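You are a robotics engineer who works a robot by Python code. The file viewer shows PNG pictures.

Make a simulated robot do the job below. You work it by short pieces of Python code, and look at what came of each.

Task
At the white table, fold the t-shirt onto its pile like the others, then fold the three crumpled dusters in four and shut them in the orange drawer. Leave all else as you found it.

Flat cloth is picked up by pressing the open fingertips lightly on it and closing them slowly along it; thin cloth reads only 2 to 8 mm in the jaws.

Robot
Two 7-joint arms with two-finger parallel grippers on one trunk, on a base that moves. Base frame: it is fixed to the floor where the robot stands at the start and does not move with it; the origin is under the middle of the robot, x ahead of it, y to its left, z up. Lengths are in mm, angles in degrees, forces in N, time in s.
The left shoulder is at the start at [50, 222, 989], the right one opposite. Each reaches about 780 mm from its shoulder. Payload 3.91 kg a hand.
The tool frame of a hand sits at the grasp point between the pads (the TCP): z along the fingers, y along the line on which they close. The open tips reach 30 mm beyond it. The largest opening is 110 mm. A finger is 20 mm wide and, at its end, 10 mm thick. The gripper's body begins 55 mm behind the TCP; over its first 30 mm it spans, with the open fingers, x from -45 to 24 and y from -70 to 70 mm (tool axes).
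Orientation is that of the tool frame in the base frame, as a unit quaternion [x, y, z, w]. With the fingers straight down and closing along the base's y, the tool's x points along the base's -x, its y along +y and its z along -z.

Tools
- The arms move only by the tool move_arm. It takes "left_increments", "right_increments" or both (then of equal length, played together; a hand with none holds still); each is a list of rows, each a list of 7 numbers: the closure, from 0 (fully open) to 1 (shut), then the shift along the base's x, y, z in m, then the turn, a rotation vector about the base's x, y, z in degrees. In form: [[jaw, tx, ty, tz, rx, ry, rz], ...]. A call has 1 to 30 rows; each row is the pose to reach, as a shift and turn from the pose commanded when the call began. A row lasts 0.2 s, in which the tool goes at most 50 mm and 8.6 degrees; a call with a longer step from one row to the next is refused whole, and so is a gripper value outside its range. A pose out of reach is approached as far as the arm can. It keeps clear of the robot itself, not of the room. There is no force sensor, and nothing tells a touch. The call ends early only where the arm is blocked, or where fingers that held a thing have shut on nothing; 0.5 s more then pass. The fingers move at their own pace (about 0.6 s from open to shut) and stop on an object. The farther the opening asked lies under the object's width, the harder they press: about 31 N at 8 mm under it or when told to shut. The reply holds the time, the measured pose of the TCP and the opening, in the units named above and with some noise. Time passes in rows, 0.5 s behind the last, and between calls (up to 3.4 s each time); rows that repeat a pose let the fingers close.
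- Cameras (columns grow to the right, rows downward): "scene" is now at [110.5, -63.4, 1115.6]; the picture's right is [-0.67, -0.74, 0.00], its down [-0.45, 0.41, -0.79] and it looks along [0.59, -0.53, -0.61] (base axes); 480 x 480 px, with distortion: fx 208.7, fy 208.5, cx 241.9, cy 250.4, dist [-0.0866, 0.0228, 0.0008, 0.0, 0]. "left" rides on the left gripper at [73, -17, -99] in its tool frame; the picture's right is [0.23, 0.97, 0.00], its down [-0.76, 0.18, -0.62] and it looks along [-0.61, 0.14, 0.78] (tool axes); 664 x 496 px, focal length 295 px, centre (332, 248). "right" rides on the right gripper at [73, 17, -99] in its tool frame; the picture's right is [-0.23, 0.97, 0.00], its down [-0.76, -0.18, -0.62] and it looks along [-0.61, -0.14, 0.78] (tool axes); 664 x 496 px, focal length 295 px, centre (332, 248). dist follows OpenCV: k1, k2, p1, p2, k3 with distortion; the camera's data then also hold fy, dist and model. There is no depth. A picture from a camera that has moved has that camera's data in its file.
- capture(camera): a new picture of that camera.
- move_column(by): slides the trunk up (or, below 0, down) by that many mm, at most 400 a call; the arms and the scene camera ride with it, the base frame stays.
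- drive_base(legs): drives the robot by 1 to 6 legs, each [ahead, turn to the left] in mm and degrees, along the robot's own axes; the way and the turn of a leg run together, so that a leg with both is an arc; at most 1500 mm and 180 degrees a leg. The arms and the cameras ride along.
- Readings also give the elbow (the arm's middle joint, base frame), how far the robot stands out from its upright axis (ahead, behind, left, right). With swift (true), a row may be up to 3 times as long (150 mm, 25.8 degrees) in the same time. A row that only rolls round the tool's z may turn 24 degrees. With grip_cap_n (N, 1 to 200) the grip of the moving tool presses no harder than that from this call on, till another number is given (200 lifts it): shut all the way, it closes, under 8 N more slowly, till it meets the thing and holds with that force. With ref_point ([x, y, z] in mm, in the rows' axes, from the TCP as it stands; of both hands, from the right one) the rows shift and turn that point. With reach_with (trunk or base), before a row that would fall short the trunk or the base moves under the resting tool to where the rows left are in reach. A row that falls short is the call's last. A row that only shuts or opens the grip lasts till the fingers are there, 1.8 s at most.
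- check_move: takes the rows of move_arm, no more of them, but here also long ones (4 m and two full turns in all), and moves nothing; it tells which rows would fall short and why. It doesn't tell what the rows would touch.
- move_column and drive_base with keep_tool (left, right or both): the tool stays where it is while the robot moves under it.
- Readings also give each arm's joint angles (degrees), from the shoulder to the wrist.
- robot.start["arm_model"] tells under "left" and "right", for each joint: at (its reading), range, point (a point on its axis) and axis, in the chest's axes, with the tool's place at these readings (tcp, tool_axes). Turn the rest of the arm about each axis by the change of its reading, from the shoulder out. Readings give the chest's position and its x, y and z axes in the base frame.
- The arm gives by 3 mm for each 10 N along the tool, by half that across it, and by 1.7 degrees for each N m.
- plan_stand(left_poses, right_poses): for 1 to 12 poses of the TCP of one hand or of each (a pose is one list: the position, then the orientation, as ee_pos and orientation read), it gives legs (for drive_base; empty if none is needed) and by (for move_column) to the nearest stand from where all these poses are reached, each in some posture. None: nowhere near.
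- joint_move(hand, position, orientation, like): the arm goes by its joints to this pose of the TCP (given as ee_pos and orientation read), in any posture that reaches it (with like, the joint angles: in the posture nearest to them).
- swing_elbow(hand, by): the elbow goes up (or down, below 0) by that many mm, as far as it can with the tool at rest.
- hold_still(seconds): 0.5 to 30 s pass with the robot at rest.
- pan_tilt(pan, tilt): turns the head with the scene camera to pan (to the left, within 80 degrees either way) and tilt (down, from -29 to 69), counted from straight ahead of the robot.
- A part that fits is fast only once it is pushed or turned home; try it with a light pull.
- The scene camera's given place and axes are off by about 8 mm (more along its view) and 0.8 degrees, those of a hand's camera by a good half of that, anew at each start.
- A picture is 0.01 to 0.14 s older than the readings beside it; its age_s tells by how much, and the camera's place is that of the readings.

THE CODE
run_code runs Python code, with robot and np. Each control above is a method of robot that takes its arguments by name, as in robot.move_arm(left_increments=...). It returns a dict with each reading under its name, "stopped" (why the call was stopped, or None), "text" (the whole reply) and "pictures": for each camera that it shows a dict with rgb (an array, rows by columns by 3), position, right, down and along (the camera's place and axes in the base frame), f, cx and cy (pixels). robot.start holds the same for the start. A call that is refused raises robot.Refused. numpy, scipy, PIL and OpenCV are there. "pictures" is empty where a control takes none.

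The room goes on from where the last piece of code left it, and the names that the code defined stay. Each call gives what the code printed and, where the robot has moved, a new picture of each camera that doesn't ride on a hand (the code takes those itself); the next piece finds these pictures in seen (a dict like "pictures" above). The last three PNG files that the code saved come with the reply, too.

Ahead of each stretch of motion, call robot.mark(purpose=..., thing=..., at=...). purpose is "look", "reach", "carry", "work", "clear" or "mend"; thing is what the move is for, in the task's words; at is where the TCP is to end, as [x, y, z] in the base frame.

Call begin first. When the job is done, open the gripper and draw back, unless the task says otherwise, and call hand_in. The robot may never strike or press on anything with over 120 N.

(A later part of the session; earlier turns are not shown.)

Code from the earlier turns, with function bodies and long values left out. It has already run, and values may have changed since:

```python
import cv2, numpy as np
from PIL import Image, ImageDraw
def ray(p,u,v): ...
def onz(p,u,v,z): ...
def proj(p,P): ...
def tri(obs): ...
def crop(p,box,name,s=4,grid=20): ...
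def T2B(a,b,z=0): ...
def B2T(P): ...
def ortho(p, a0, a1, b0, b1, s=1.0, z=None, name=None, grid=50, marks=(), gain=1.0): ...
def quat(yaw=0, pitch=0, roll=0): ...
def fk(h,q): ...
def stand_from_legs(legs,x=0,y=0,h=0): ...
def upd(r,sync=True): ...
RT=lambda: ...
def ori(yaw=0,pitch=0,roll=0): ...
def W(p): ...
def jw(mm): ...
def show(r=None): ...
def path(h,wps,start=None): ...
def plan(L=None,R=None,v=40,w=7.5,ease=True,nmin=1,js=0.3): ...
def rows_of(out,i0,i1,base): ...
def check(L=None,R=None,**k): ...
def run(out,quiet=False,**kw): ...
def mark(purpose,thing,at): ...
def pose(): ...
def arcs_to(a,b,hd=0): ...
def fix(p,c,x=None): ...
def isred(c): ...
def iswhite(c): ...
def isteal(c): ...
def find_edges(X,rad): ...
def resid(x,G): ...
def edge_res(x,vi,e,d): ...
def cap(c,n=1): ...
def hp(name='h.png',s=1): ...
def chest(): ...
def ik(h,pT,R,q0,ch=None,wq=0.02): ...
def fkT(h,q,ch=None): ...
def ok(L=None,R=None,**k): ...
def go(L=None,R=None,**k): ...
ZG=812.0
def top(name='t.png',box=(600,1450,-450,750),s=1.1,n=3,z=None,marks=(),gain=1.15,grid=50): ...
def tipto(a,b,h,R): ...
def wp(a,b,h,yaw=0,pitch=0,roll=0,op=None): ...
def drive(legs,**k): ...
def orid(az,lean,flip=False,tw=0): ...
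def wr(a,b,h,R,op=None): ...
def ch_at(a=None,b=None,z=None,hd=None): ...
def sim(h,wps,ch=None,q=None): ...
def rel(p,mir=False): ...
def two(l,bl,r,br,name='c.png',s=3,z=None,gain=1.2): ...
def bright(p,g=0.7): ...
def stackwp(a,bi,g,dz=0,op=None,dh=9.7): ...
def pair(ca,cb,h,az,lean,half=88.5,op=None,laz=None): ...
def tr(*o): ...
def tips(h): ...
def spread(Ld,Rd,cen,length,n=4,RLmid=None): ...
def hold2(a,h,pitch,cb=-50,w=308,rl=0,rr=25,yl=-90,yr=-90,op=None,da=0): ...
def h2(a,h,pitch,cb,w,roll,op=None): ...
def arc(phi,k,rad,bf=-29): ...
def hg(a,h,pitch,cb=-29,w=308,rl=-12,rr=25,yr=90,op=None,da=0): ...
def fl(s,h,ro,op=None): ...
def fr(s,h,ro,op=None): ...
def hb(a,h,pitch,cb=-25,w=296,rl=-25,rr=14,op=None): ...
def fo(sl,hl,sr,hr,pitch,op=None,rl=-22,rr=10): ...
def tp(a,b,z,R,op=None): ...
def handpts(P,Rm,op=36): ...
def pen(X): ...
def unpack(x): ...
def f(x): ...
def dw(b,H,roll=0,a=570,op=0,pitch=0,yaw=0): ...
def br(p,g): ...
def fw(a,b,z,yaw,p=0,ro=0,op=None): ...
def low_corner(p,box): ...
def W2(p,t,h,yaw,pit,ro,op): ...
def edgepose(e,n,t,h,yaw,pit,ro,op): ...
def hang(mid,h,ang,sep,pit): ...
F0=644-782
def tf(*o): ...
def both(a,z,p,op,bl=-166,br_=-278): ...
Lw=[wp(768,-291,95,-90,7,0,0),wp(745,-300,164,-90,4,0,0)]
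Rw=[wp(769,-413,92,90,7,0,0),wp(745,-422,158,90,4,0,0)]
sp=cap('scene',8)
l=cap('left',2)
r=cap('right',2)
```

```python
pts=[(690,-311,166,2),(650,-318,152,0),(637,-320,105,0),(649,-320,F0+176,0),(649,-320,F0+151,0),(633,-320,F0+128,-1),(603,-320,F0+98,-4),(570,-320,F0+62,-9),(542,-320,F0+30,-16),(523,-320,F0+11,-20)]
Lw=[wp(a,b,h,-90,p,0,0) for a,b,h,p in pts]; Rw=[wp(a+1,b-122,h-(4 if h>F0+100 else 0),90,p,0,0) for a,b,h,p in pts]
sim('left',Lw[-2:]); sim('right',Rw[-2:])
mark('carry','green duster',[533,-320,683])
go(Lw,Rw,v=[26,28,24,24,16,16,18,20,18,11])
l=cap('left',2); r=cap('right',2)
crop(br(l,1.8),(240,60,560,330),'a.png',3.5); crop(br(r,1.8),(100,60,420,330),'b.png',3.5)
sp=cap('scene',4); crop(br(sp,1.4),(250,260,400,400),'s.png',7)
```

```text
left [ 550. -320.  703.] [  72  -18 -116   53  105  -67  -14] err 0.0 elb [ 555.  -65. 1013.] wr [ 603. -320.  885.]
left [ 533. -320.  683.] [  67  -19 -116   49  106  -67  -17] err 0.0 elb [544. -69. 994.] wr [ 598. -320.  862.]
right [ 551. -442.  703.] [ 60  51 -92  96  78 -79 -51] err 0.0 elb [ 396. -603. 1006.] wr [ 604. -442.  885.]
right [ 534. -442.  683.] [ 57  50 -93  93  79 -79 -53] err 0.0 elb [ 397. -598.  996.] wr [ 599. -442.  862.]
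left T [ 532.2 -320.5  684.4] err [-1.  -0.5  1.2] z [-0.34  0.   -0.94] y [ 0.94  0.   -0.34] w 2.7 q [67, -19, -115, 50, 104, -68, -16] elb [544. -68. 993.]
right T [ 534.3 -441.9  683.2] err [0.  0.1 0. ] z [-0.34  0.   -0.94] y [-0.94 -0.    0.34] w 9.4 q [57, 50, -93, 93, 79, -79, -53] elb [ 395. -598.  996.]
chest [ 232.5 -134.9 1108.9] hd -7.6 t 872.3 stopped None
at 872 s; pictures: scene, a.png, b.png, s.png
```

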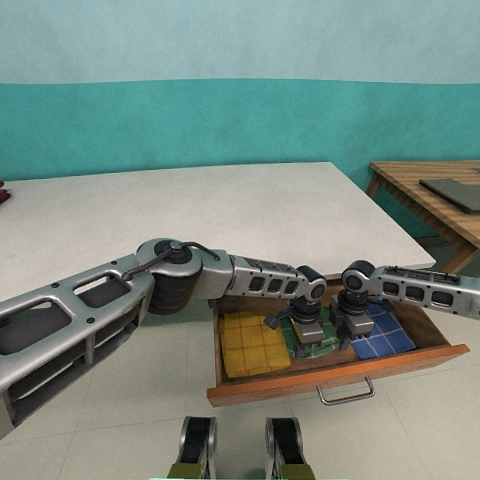

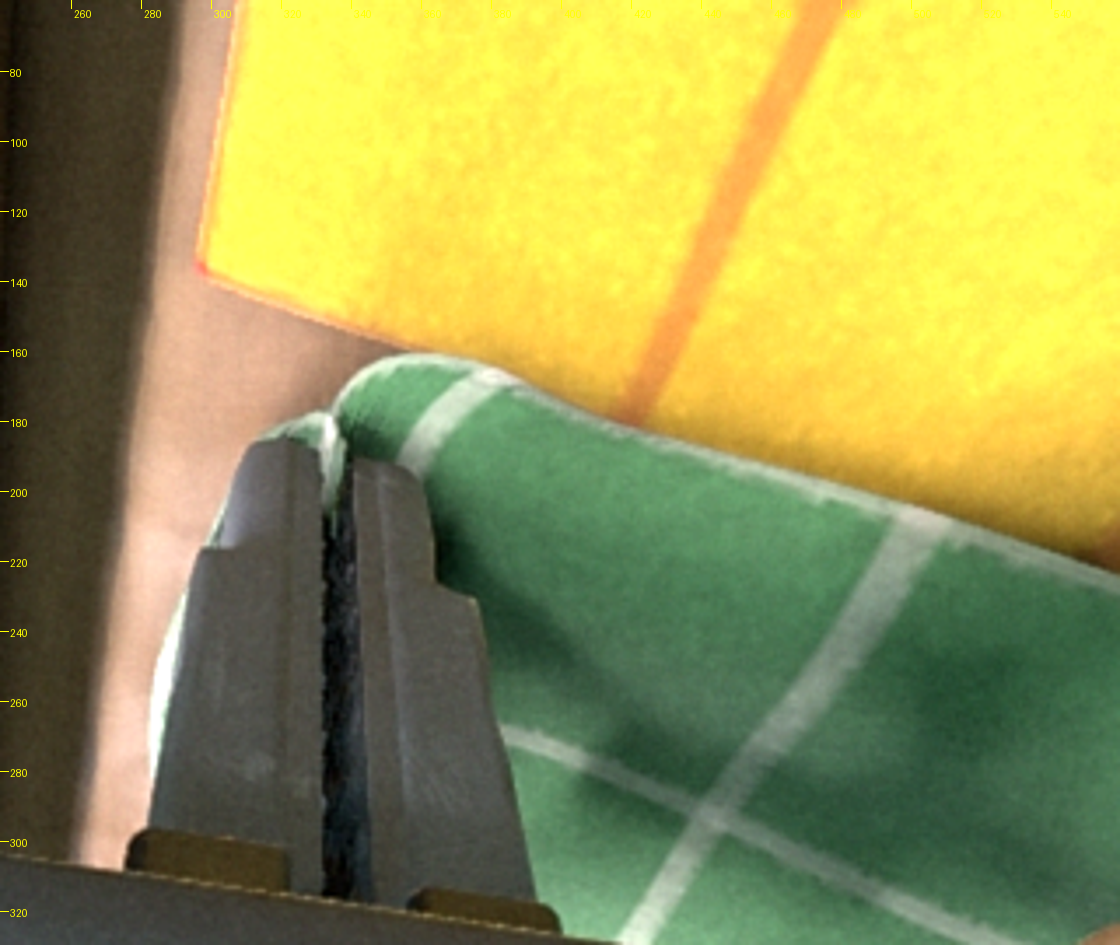

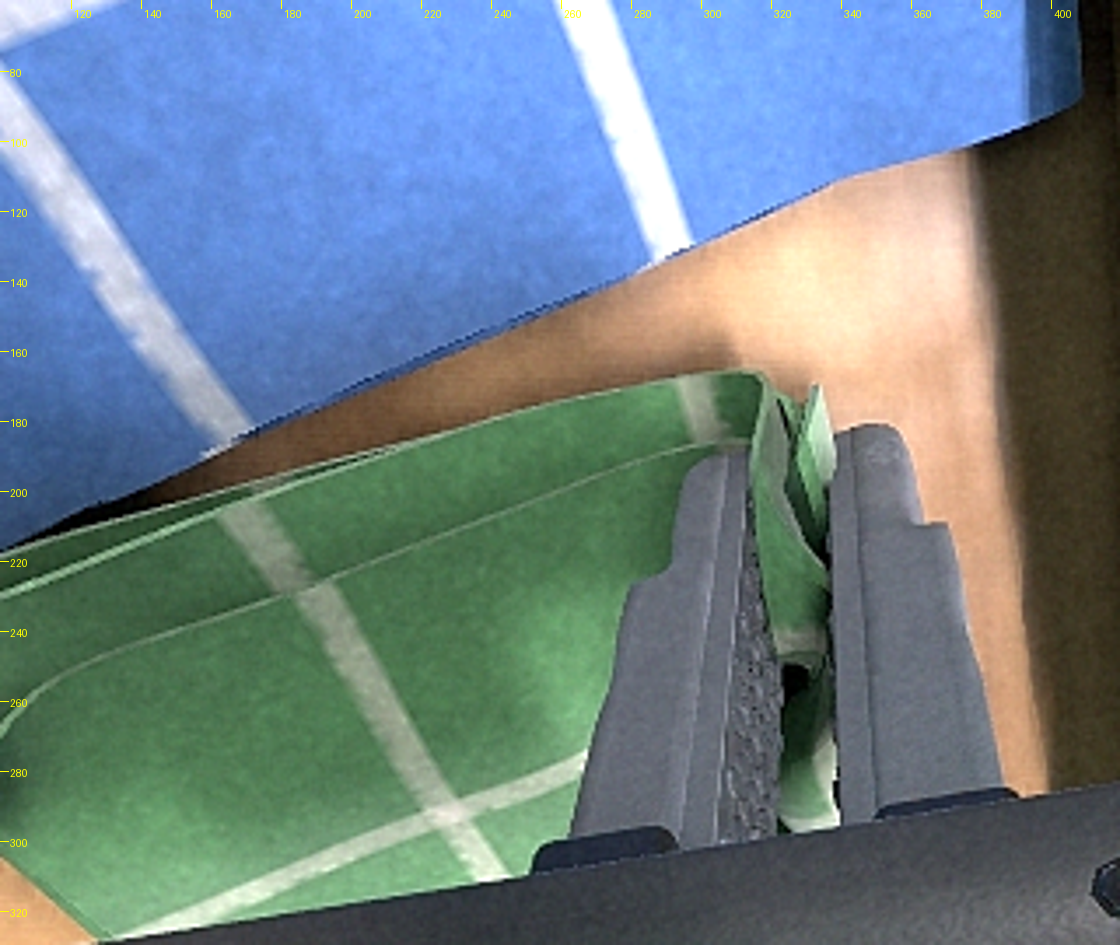

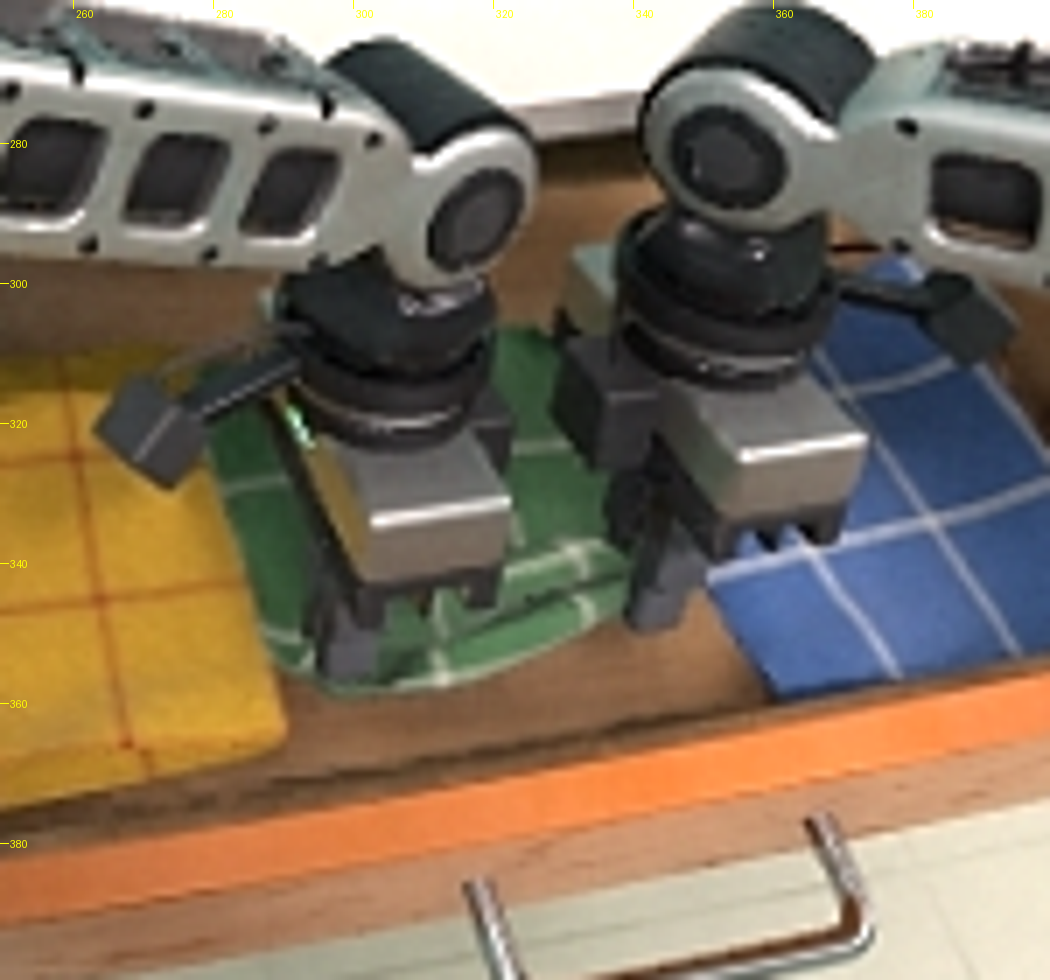

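```python
mark('clear','green duster',[555,-325,745])
go([wp(507,-320,F0+15,-90,-20,0,34),wp(505,-320,F0+44,-90,-16,0,36),wp(548,-326,F0+72,-90,-8,0,24)],
   [wp(507,-442,F0+15,90,-20,0,42),wp(505,-442,F0+46,90,-16,0,42),wp(548,-440,F0+72,90,-8,0,24)],v=[10,14,24],js=0.1,ease=False)
l=cap('left',3); r=cap('right',3)
two(l,(450,700,-500,-270),r,(450,700,-500,-270),s=3,z=650,gain=1.7)
l,r=hp()
sp=cap('scene',6); crop(br(sp,1.4),(260,280,380,385),'s.png',9)
```

```text
left T [ 551.3 -325.7  745.8] err [-0.8  0.3  0.1] z [-0.14  0.   -0.99] y [ 0.99 -0.   -0.14] w 23.8 q [80, -17, -115, 65, 99, -66, -2] elb [ 568.  -62. 1051.]
right T [ 552.3 -440.2  746.2] err [ 0.1 -0.2  0.5] z [-0.14 -0.   -0.99] y [-0.99  0.    0.14] w 23.8 q [61, 58, -89, 108, 74, -79, -46] elb [ 374. -622. 1025.]
chest [ 232.8 -134.9 1108.1] hd -7.6 t 874.7 stopped None
at 875 s; pictures: scene, c.png, h.png, s.png
```

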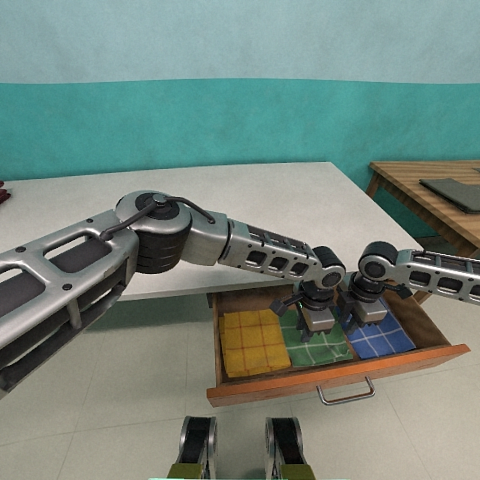

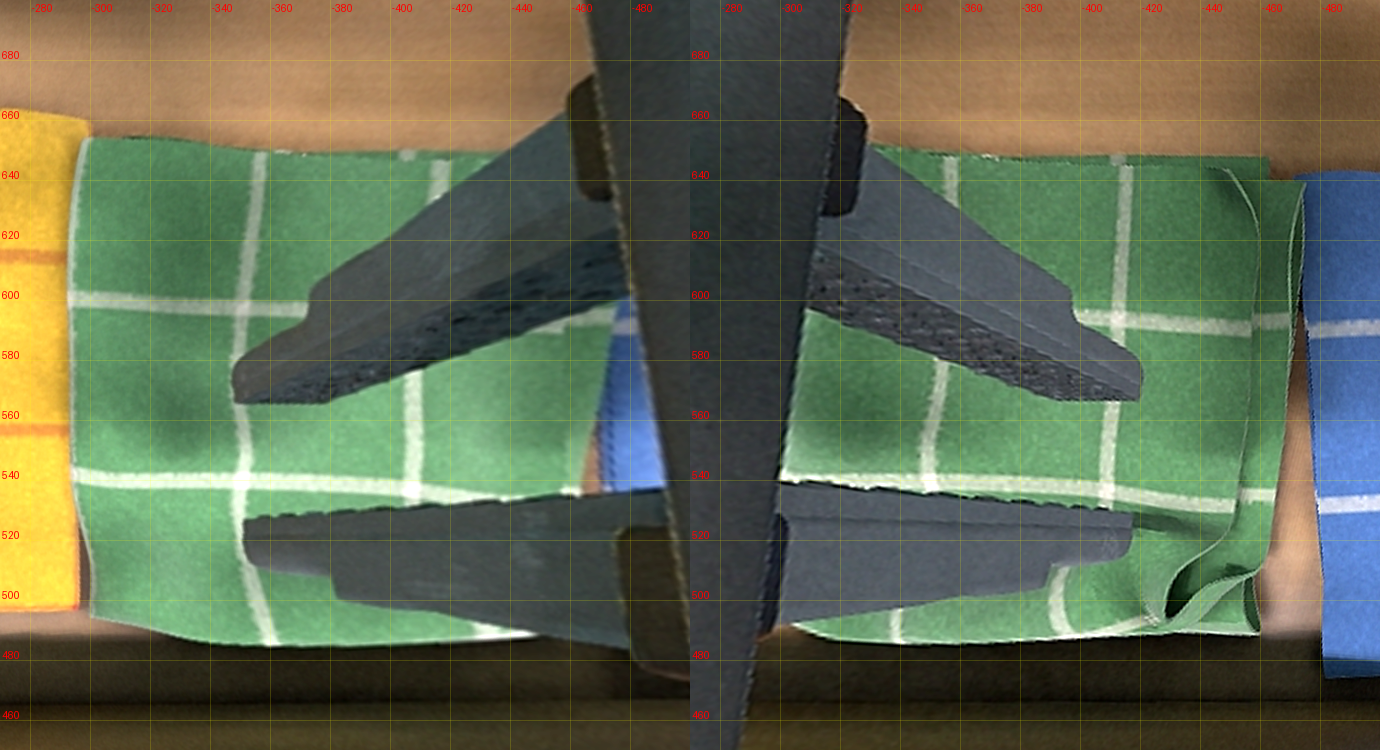

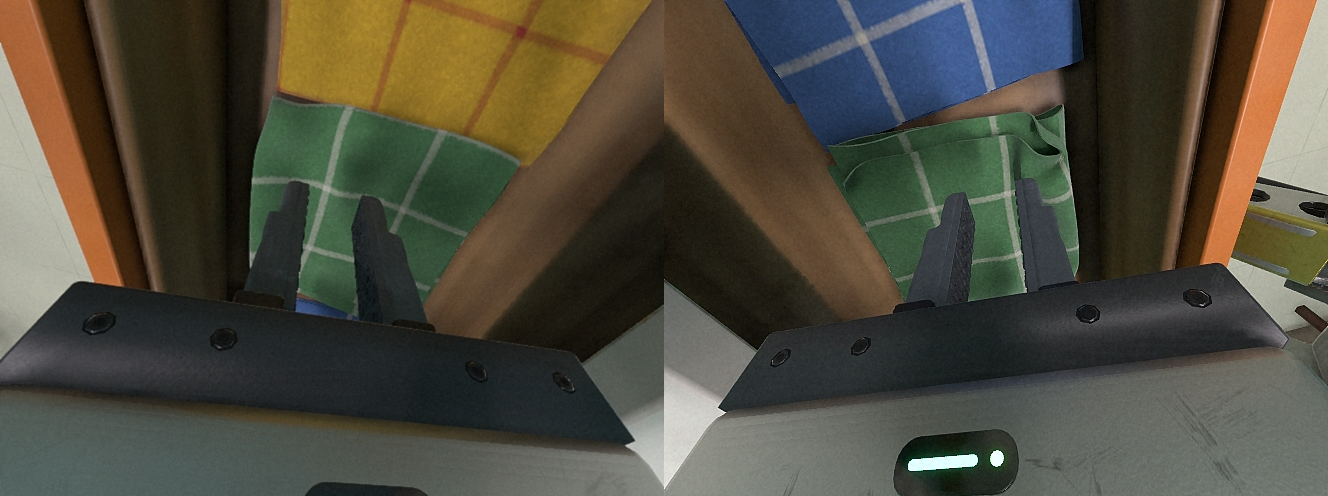

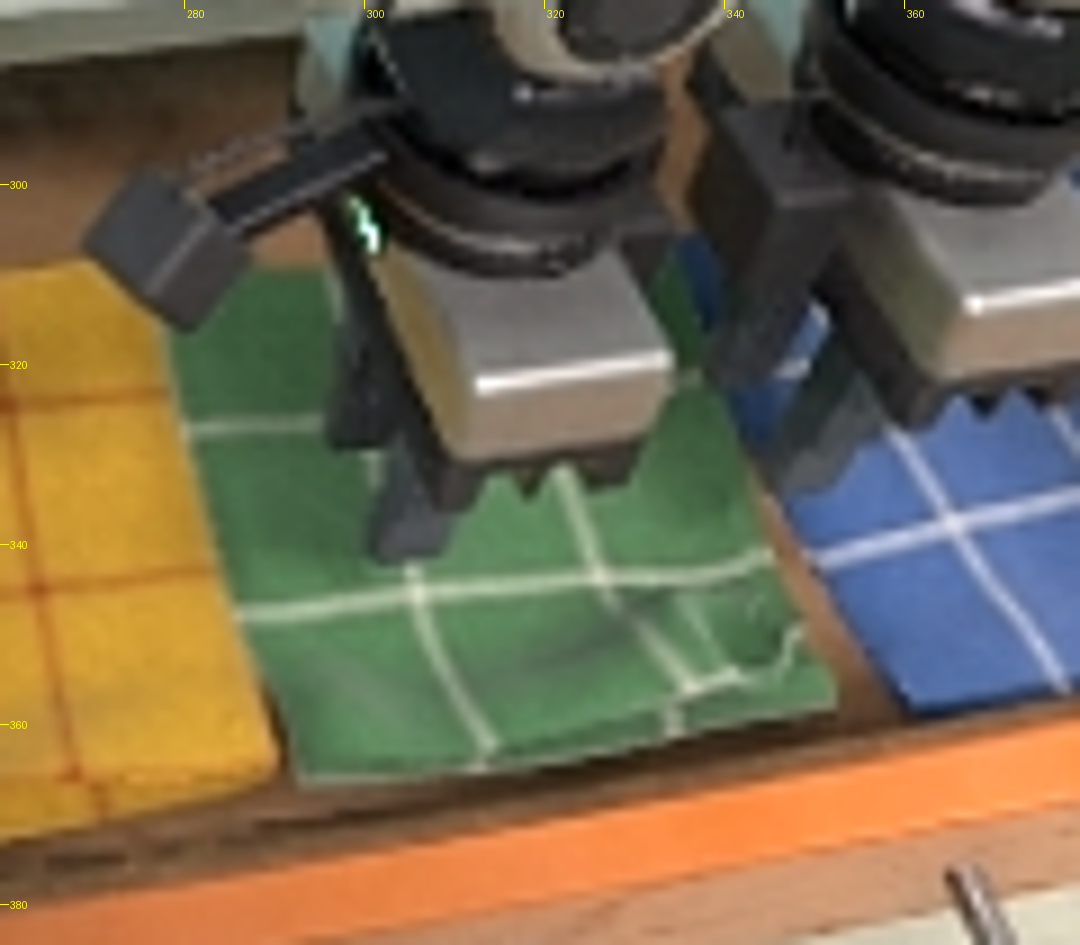

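```python
S=[both(567,672,-9,20,-328,-441),both(570,648,-9,20,-328,-441)]
mark('work','green duster',[556,-441,678])
go([s[0] for s in S],[s[1] for s in S],v=[24,10],js=0.15,ease=False,quiet=True)
S=[both(565,648,-5,44,-328,-441),both(559.5,648,-3.3,72,-328,-442),both(554,647.8,-2.2,97,-328,-443)]
go([s[0] for s in S],[s[1] for s in S],js=0.06,ease=False)
l=cap('left',2); r=cap('right',3); sp=cap('scene',6)
crop(br(r,1.7),(100,60,560,330),'b.png',2.6); crop(br(l,1.7),(100,60,560,330),'a.png',2.6)
crop(br(sp,1.4),(260,280,380,385),'s.png',9)
```

```text
left T [ 555.5 -328.3  678.3] err [ 0.4 -0.3  0.5] z [-0.03 -0.   -1.  ] y [ 1.   -0.   -0.03] w 97.5 q [67, -19, -115, 57, 82, -64, -1] elb [545. -69. 994.]
right T [ 556.7 -442.6  678.9] err [1.5 0.4 1.1] z [-0.03  0.   -1.  ] y [-1.   -0.    0.03] w 97.1 q [55, 56, -92, 102, 63, -66, -45] elb [ 371. -614. 1001.]
chest [ 232.5 -134.7 1108.1] hd -7.6 t 879.1 stopped None
at 879 s; pictures: scene, b.png, a.png, s.png
```

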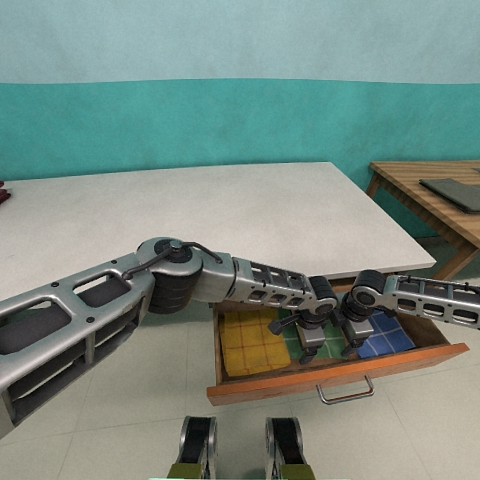

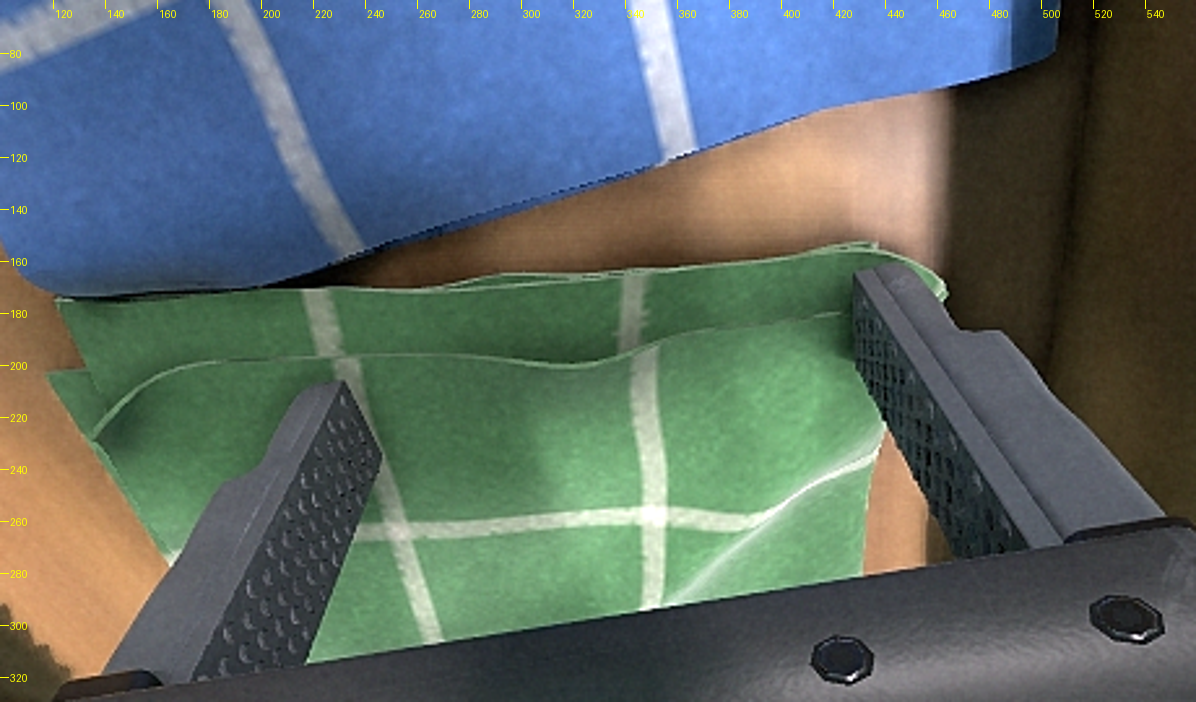

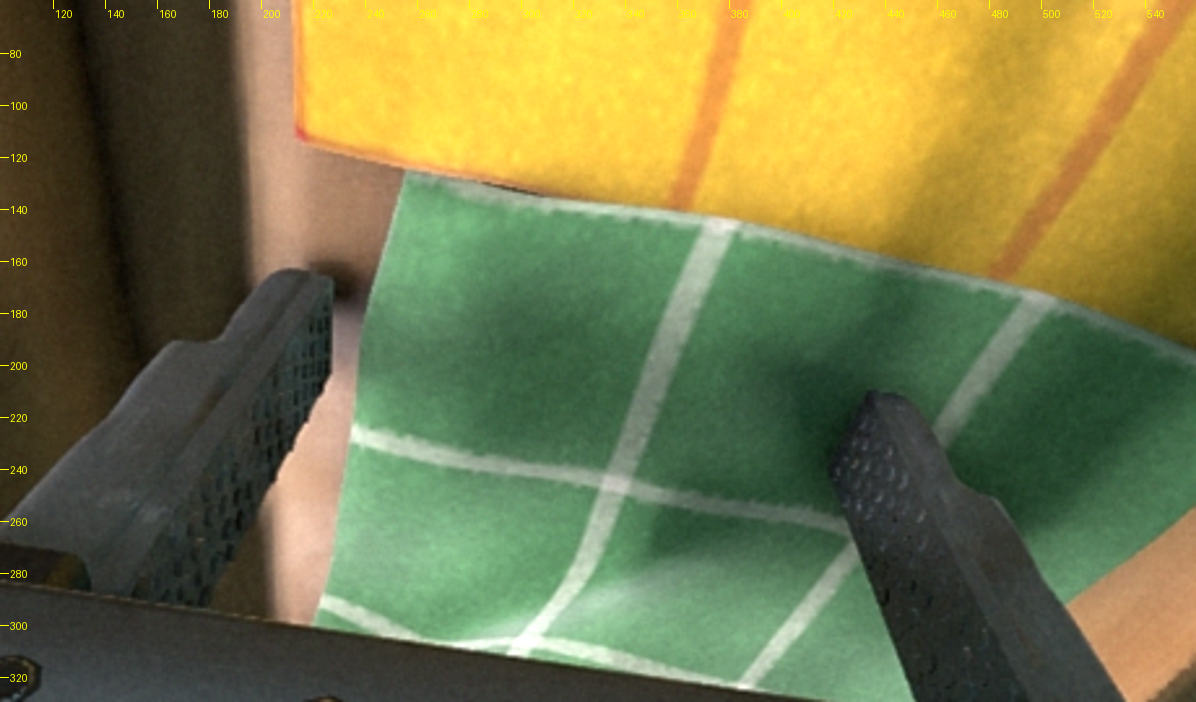

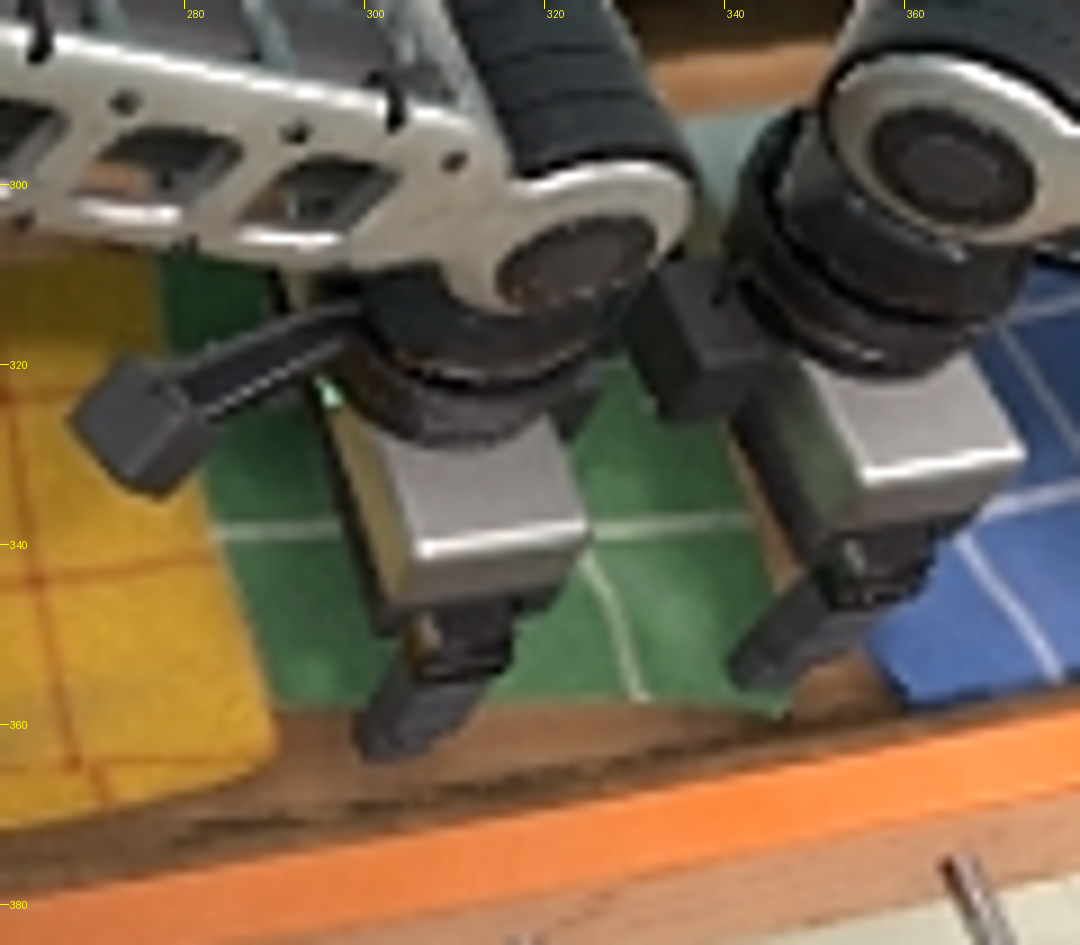

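```python
mark('clear','green duster',[540,-290,800])
Lw=[fw(554,-328,672,-90,-2,0,97),fw(548,-305,725,-90,0,0,80),fw(530,-255,785,-90,0,0,50)]
Rw=[fw(554,-443,672,90,-2,0,97),fw(554,-450,725,90,0,0,85),fw(550,-490,800,90,0,0,60)]
go(Lw,Rw,v=[16,30,34])
l=cap('left',3); r=cap('right',3); sp=cap('scene',8)
two(l,(450,720,-500,-270),r,(450,720,-500,-270),s=3,z=650,gain=1.7)
crop(br(r,1.8),(200,100,480,330),'b.png',4)
crop(br(sp,1.4),(260,280,380,385),'s.png',9)
```

```text
left T [ 528.9 -254.9  815.3] err [-1.1  0.1  0.3] z [ 0. -0. -1.] y [ 1. -0.  0.] w 49.9 q [87, -2, -107, 99, 84, -74, 19] elb [ 602.   13. 1086.]
right T [ 549.3 -489.9  830.6] err [-0.7  0.1  0.6] z [ 0. -0. -1.] y [-1. -0. -0.] w 59.7 q [67, 73, -82, 118, 77, -81, -52] elb [ 315. -651. 1070.]
chest [ 232.6 -134.8 1108.7] hd -7.6 t 880.9 stopped None
at 881 s; pictures: scene, c.png, b.png, s.png
```

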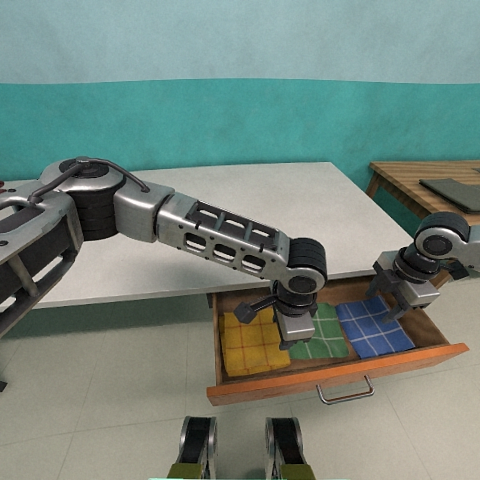

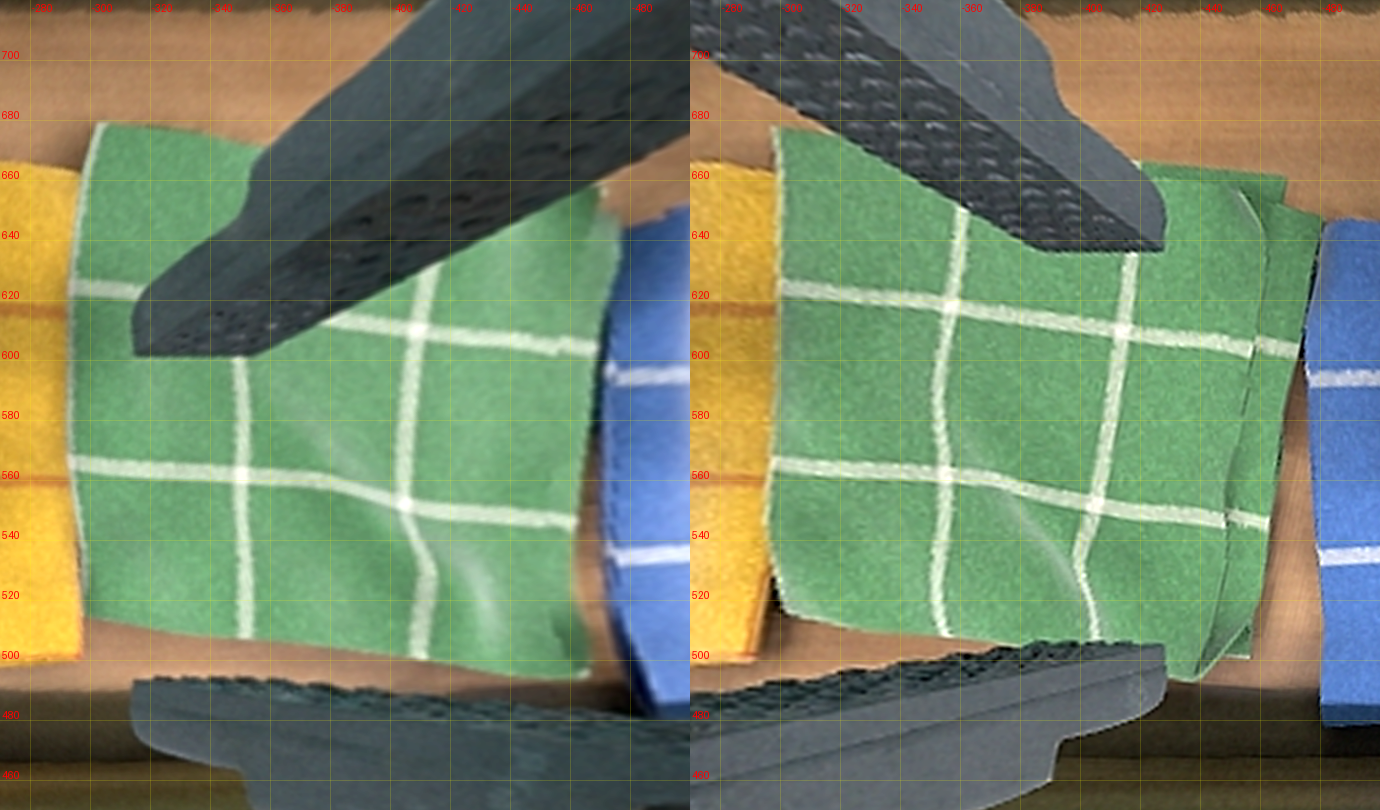

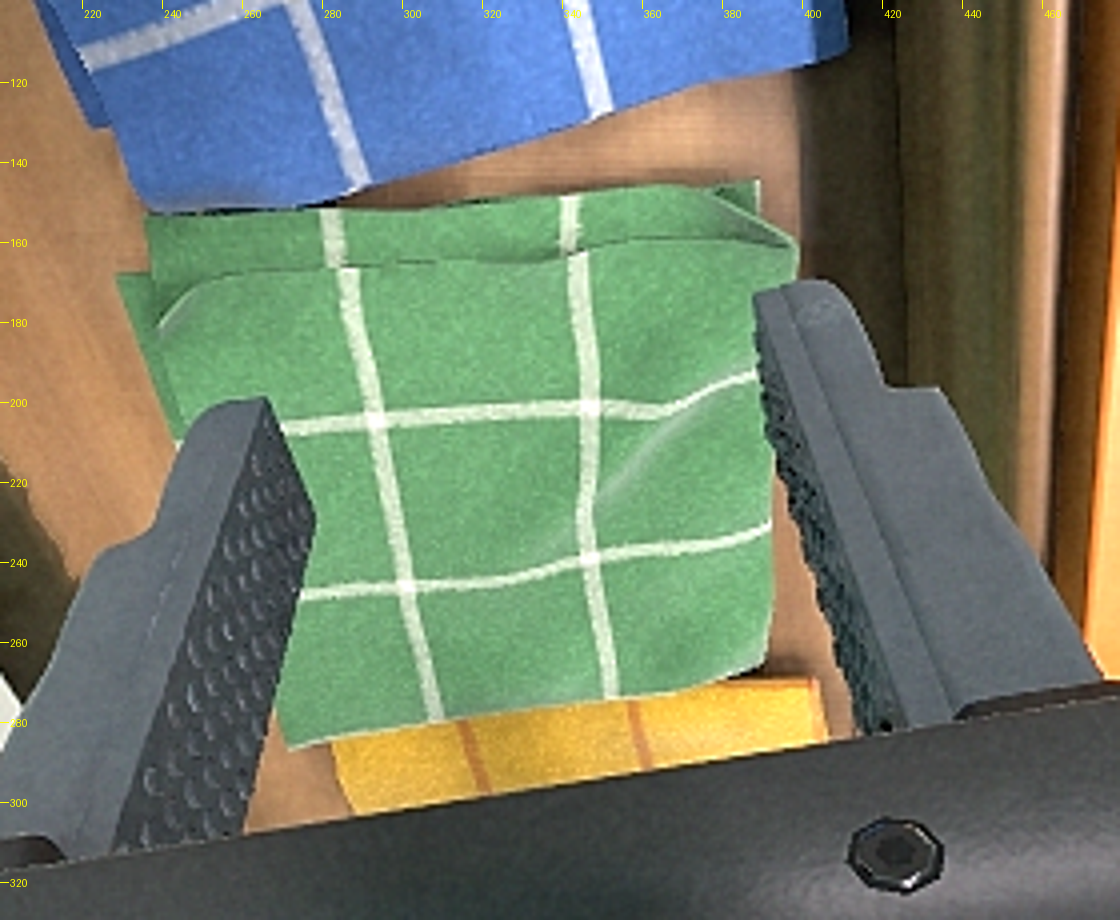

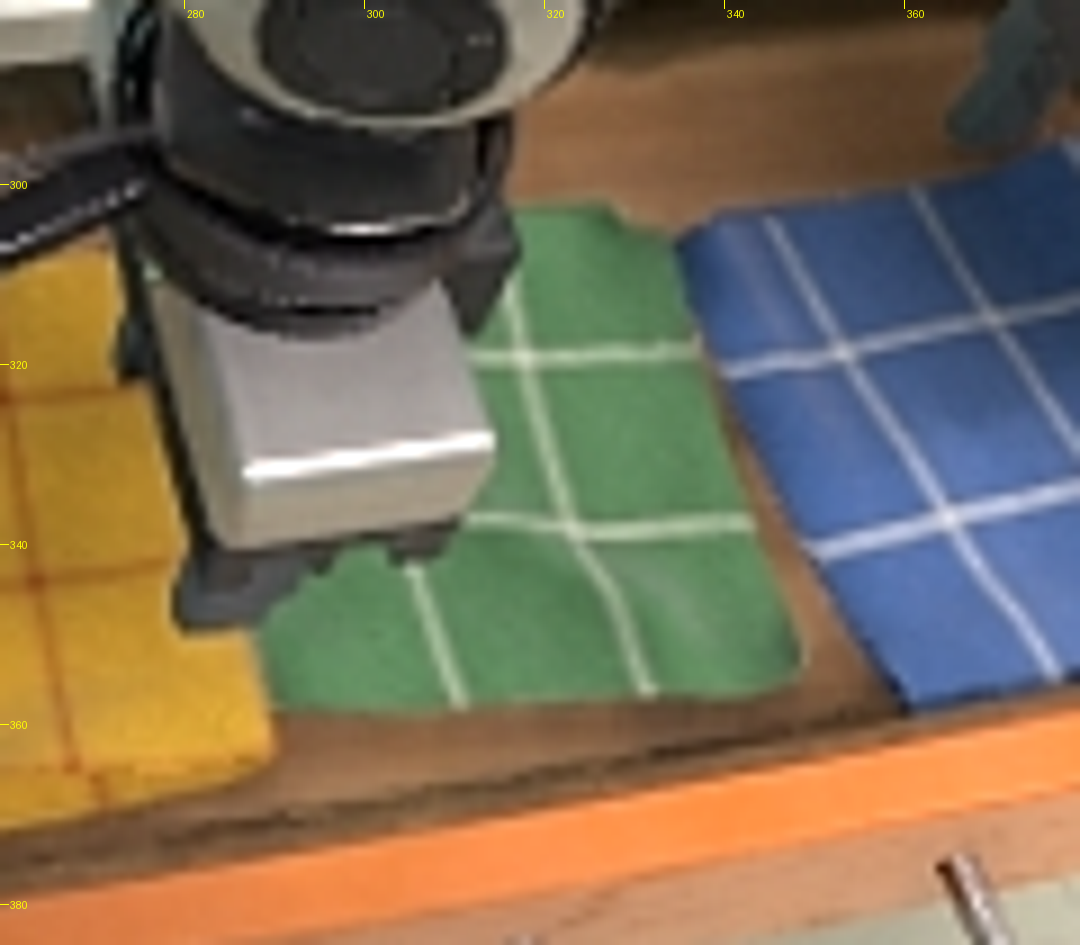

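```python
LA=[fw(470,-245,790,-90,0,0,22),fw(420,-240,780,-90,2,0,0),fw(415,-240,716,-90,8,0,0)]
LB=[fw(440,-240,713,-90,10,0,0),fw(545,-240,707,-90,27,0,0),fw(650,-240,701,-90,44,0,0),fw(669,-240,700,-90,45,0,0)]
sim('left',LA+LB)
ok(LA+LB,None)
mark('reach','orange drawer',[411,-240,746])
go(LA,None,v=[30,30,28],js=0.25,quiet=True)
mark('work','orange drawer',[650,-240,721])
go(LB,None,v=[14,22,22,8])
l=cap('left',2); Image.fromarray(l['rgb']).save('a.png')
r=cap('right',3); Image.fromarray(r['rgb']).save('b.png')
```

```text
left [ 470. -245.  820.] [  87   -4 -107  109   81  -75   32] err 0.0 elb [ 599.    2. 1086.] wr [ 470. -245. 1010.]
left [ 419. -240.  810.] [  85   -9 -109  114   76  -77   44] err 0.0 elb [ 589.  -25. 1077.] wr [ 412. -240. 1000.]
left [ 411. -240.  746.] [  79  -15 -120  109   64  -75   50] err 0.0 elb [ 572.  -50. 1043.] wr [ 384. -240.  934.]
left [ 435. -240.  743.] [  80  -13 -121  108   63  -74   48] err 0.0 elb [ 577.  -43. 1048.] wr [ 402. -240.  930.]
left [ 531. -240.  734.] [  84  -14 -127  101   54  -76   48] err 0.0 elb [ 580.  -43. 1065.] wr [ 445. -240.  903.]
left [ 629. -240.  723.] [  83  -15 -136   89   42  -75   49] err 0.0 elb [ 577.  -49. 1060.] wr [ 497. -240.  859.]
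left [ 648. -240.  721.] [  83  -15 -136   86   42  -73   47] err 0.0 elb [ 578.  -46. 1060.] wr [ 513. -240.  856.]
left T [ 645.6 -240.3  722.6] err [-2.2 -0.3  1.4] z [ 0.71 -0.   -0.71] y [0.71 0.   0.71] w 0.0 q [74, -7, -125, 87, 32, -80, 38] elb [ 581.  -11. 1018.]
right T [ 549.4 -489.8  830.3] err [-0.6  0.2  0.3] z [ 0. -0. -1.] y [-1. -0. -0.] w 59.7 q [68, 73, -82, 118, 77, -81, -51] elb [ 315. -651. 1069.]
chest [ 232.3 -134.9 1107.6] hd -7.6 t 886.5 stopped None
at 886 s; pictures: scene, a.png, b.png
```

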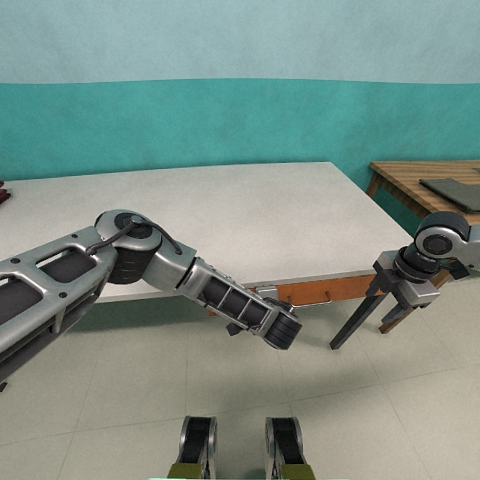

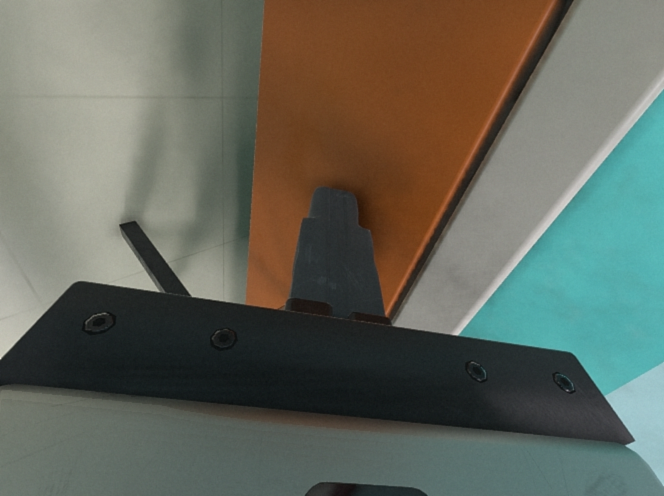

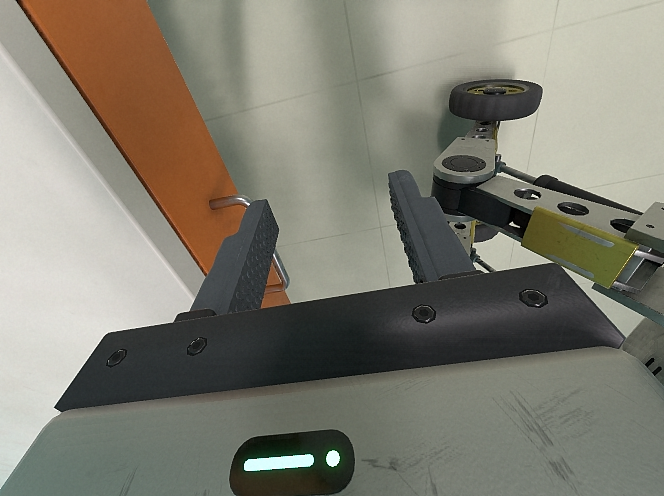

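```python
r0=r
mark('work','orange drawer',[653,-240,721])
go([fw(674,-240,700,-90,45,0,0)],None,v=3,ease=False)
r=cap('right',3)
crop(r0,(190,180,310,310),'a.png',6); crop(r,(190,180,310,310),'b.png',6)
for b_ in (-350,-395,-440): print(proj(r,np.atleast_2d(T2B(641,b_,690))).round(1))
print(proj(r,np.atleast_2d(T2B(679,-454,690))).round(1))
```

```text
left T [ 650.7 -240.2  722.6] err [-2.1 -0.2  1.4] z [ 0.71 -0.   -0.71] y [ 0.71 -0.    0.71] w 0.0 q [74, -7, -125, 86, 32, -80, 37] elb [ 582.   -9. 1018.]
right T [ 549.4 -489.8  830.2] err [-0.6  0.2  0.2] z [ 0. -0. -1.] y [-1. -0. -0.] w 59.7 q [67, 73, -82, 118, 77, -81, -51] elb [ 315. -651. 1069.]
chest [ 232.3 -135.  1107.6] hd -7.6 t 887.1 stopped None
[[280.6 276.5]]
[[266.3 246. ]]
[[249.3 209.5]]
[[205.6 204.7]]
at 887 s; pictures: scene, a.png, b.png
```

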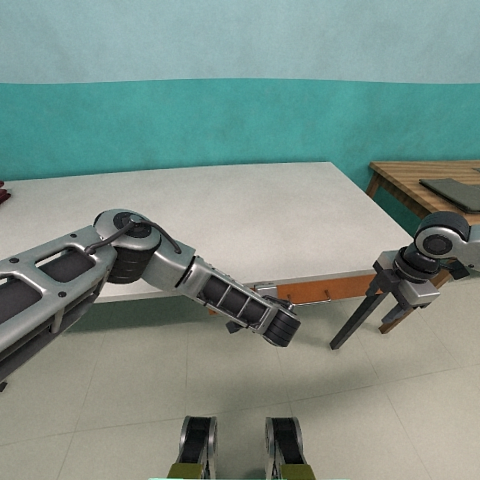

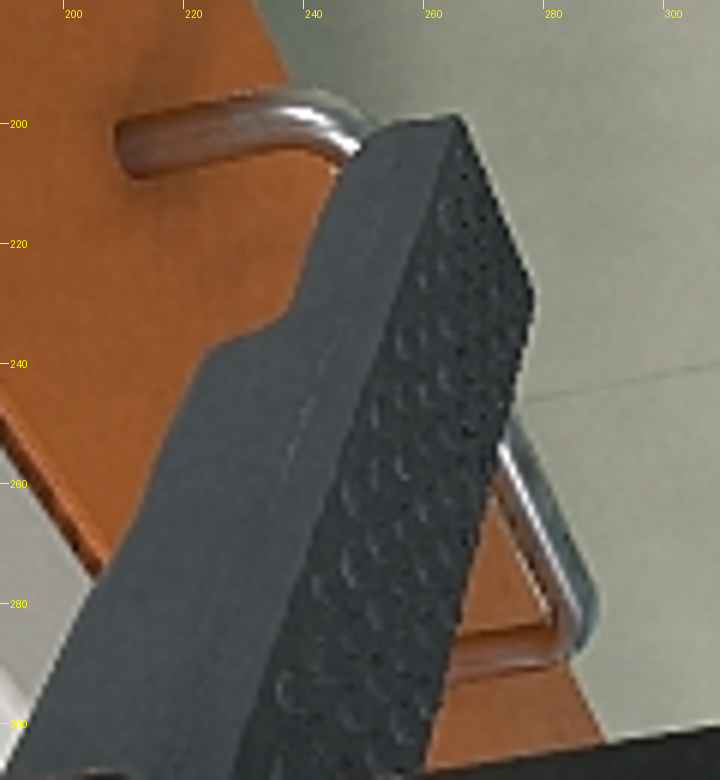

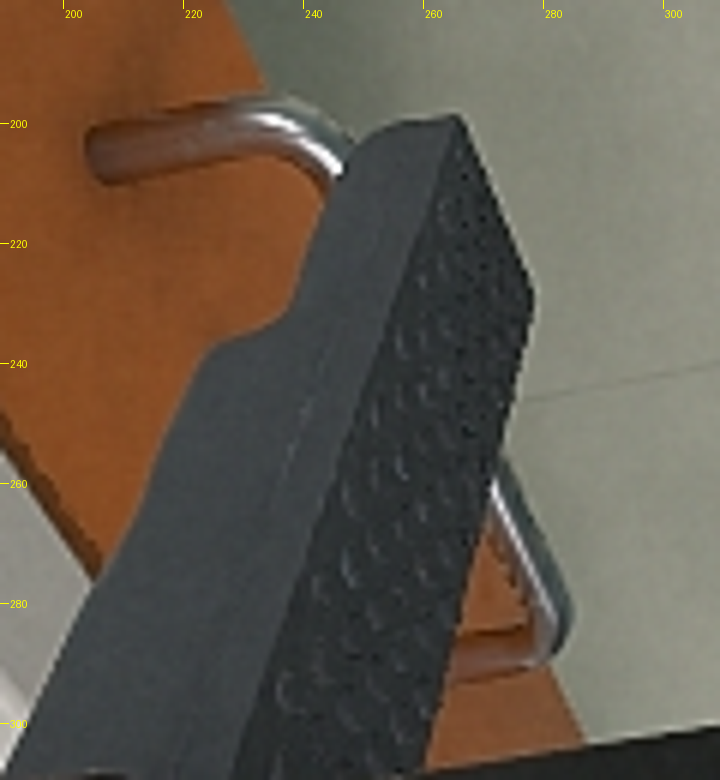

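```python
r0=r
go([fw(678,-240,700,-90,45,0,0)],None,v=3,ease=False)
r=cap('right',3)
crop(r,(190,180,310,310),'b.png',6)
```

```text
left T [ 650.9 -240.2  722.8] err [-5.9 -0.2  1.6] z [ 0.71 -0.   -0.71] y [ 0.71 -0.    0.71] w 0.0 q [75, -7, -125, 86, 32, -79, 37] elb [ 582.   -9. 1018.]
right T [ 549.  -489.7  830.4] err [-1.   0.3  0.4] z [ 0. -0. -1.] y [-1. -0. -0.] w 59.7 q [67, 73, -82, 118, 77, -81, -51] elb [ 315. -651. 1069.]
chest [ 231.8 -134.8 1107.7] hd -7.6 t 887.7 stopped None
at 888 s; pictures: scene, b.png
```

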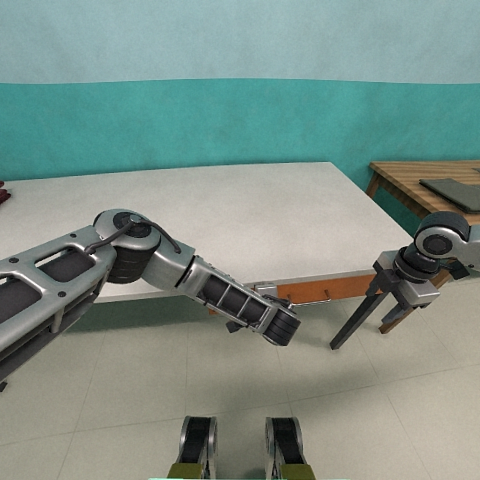

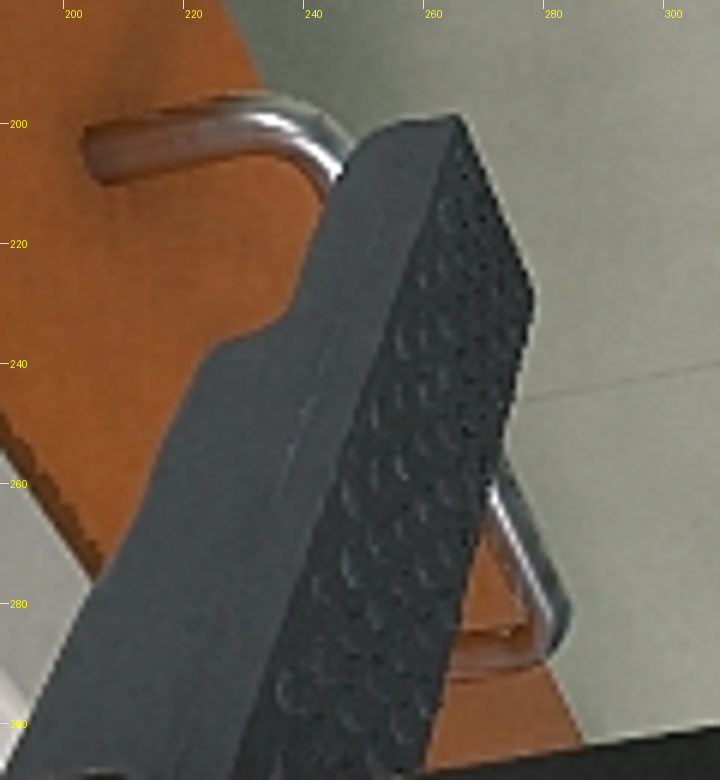

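```python
mark('clear','orange drawer',[550,-20,950])
Lw=[fw(632,-238,716,-90,43,0,0),fw(585,-185,800,-90,26,0,45),fw(555,-20,920,-90,4,0,110)]
Rw=[fw(548,-490,808,90,0,0,64),fw(540,-480,850,90,0,0,85),fw(530,-460,920,90,0,0,110)]
go(Lw,Rw,v=[22,38,40])
sp=cap('scene',6); Image.fromarray(sp['rgb']).resize((960,960),Image.BICUBIC).save('s.png')
l,r=hp()
for b_ in (-350,-395,-440): print(proj(r,np.atleast_2d(T2B(641,b_,690))).round(1))
```

```text
left T [552.2 -20.2 950.2] err [-0.7 -0.2  0.3] z [ 0.07  0.   -1.  ] y [ 1.   -0.    0.07] w 110.0 q [100, 51, -92, 137, 94, -89, 4] elb [ 539.  269. 1142.]
right T [ 530.1 -460.   950.1] err [0.1 0.  0.1] z [-0. -0. -1.] y [-1.  0.  0.] w 110.0 q [84, 73, -76, 127, 94, -98, -44] elb [ 320. -652. 1101.]
chest [ 232.7 -134.9 1107.5] hd -7.6 t 890.7 stopped None
[[271.2 204.3]]
[[259.2 174.9]]
[[245.3 141. ]]
at 891 s; pictures: scene, s.png, h.png
```

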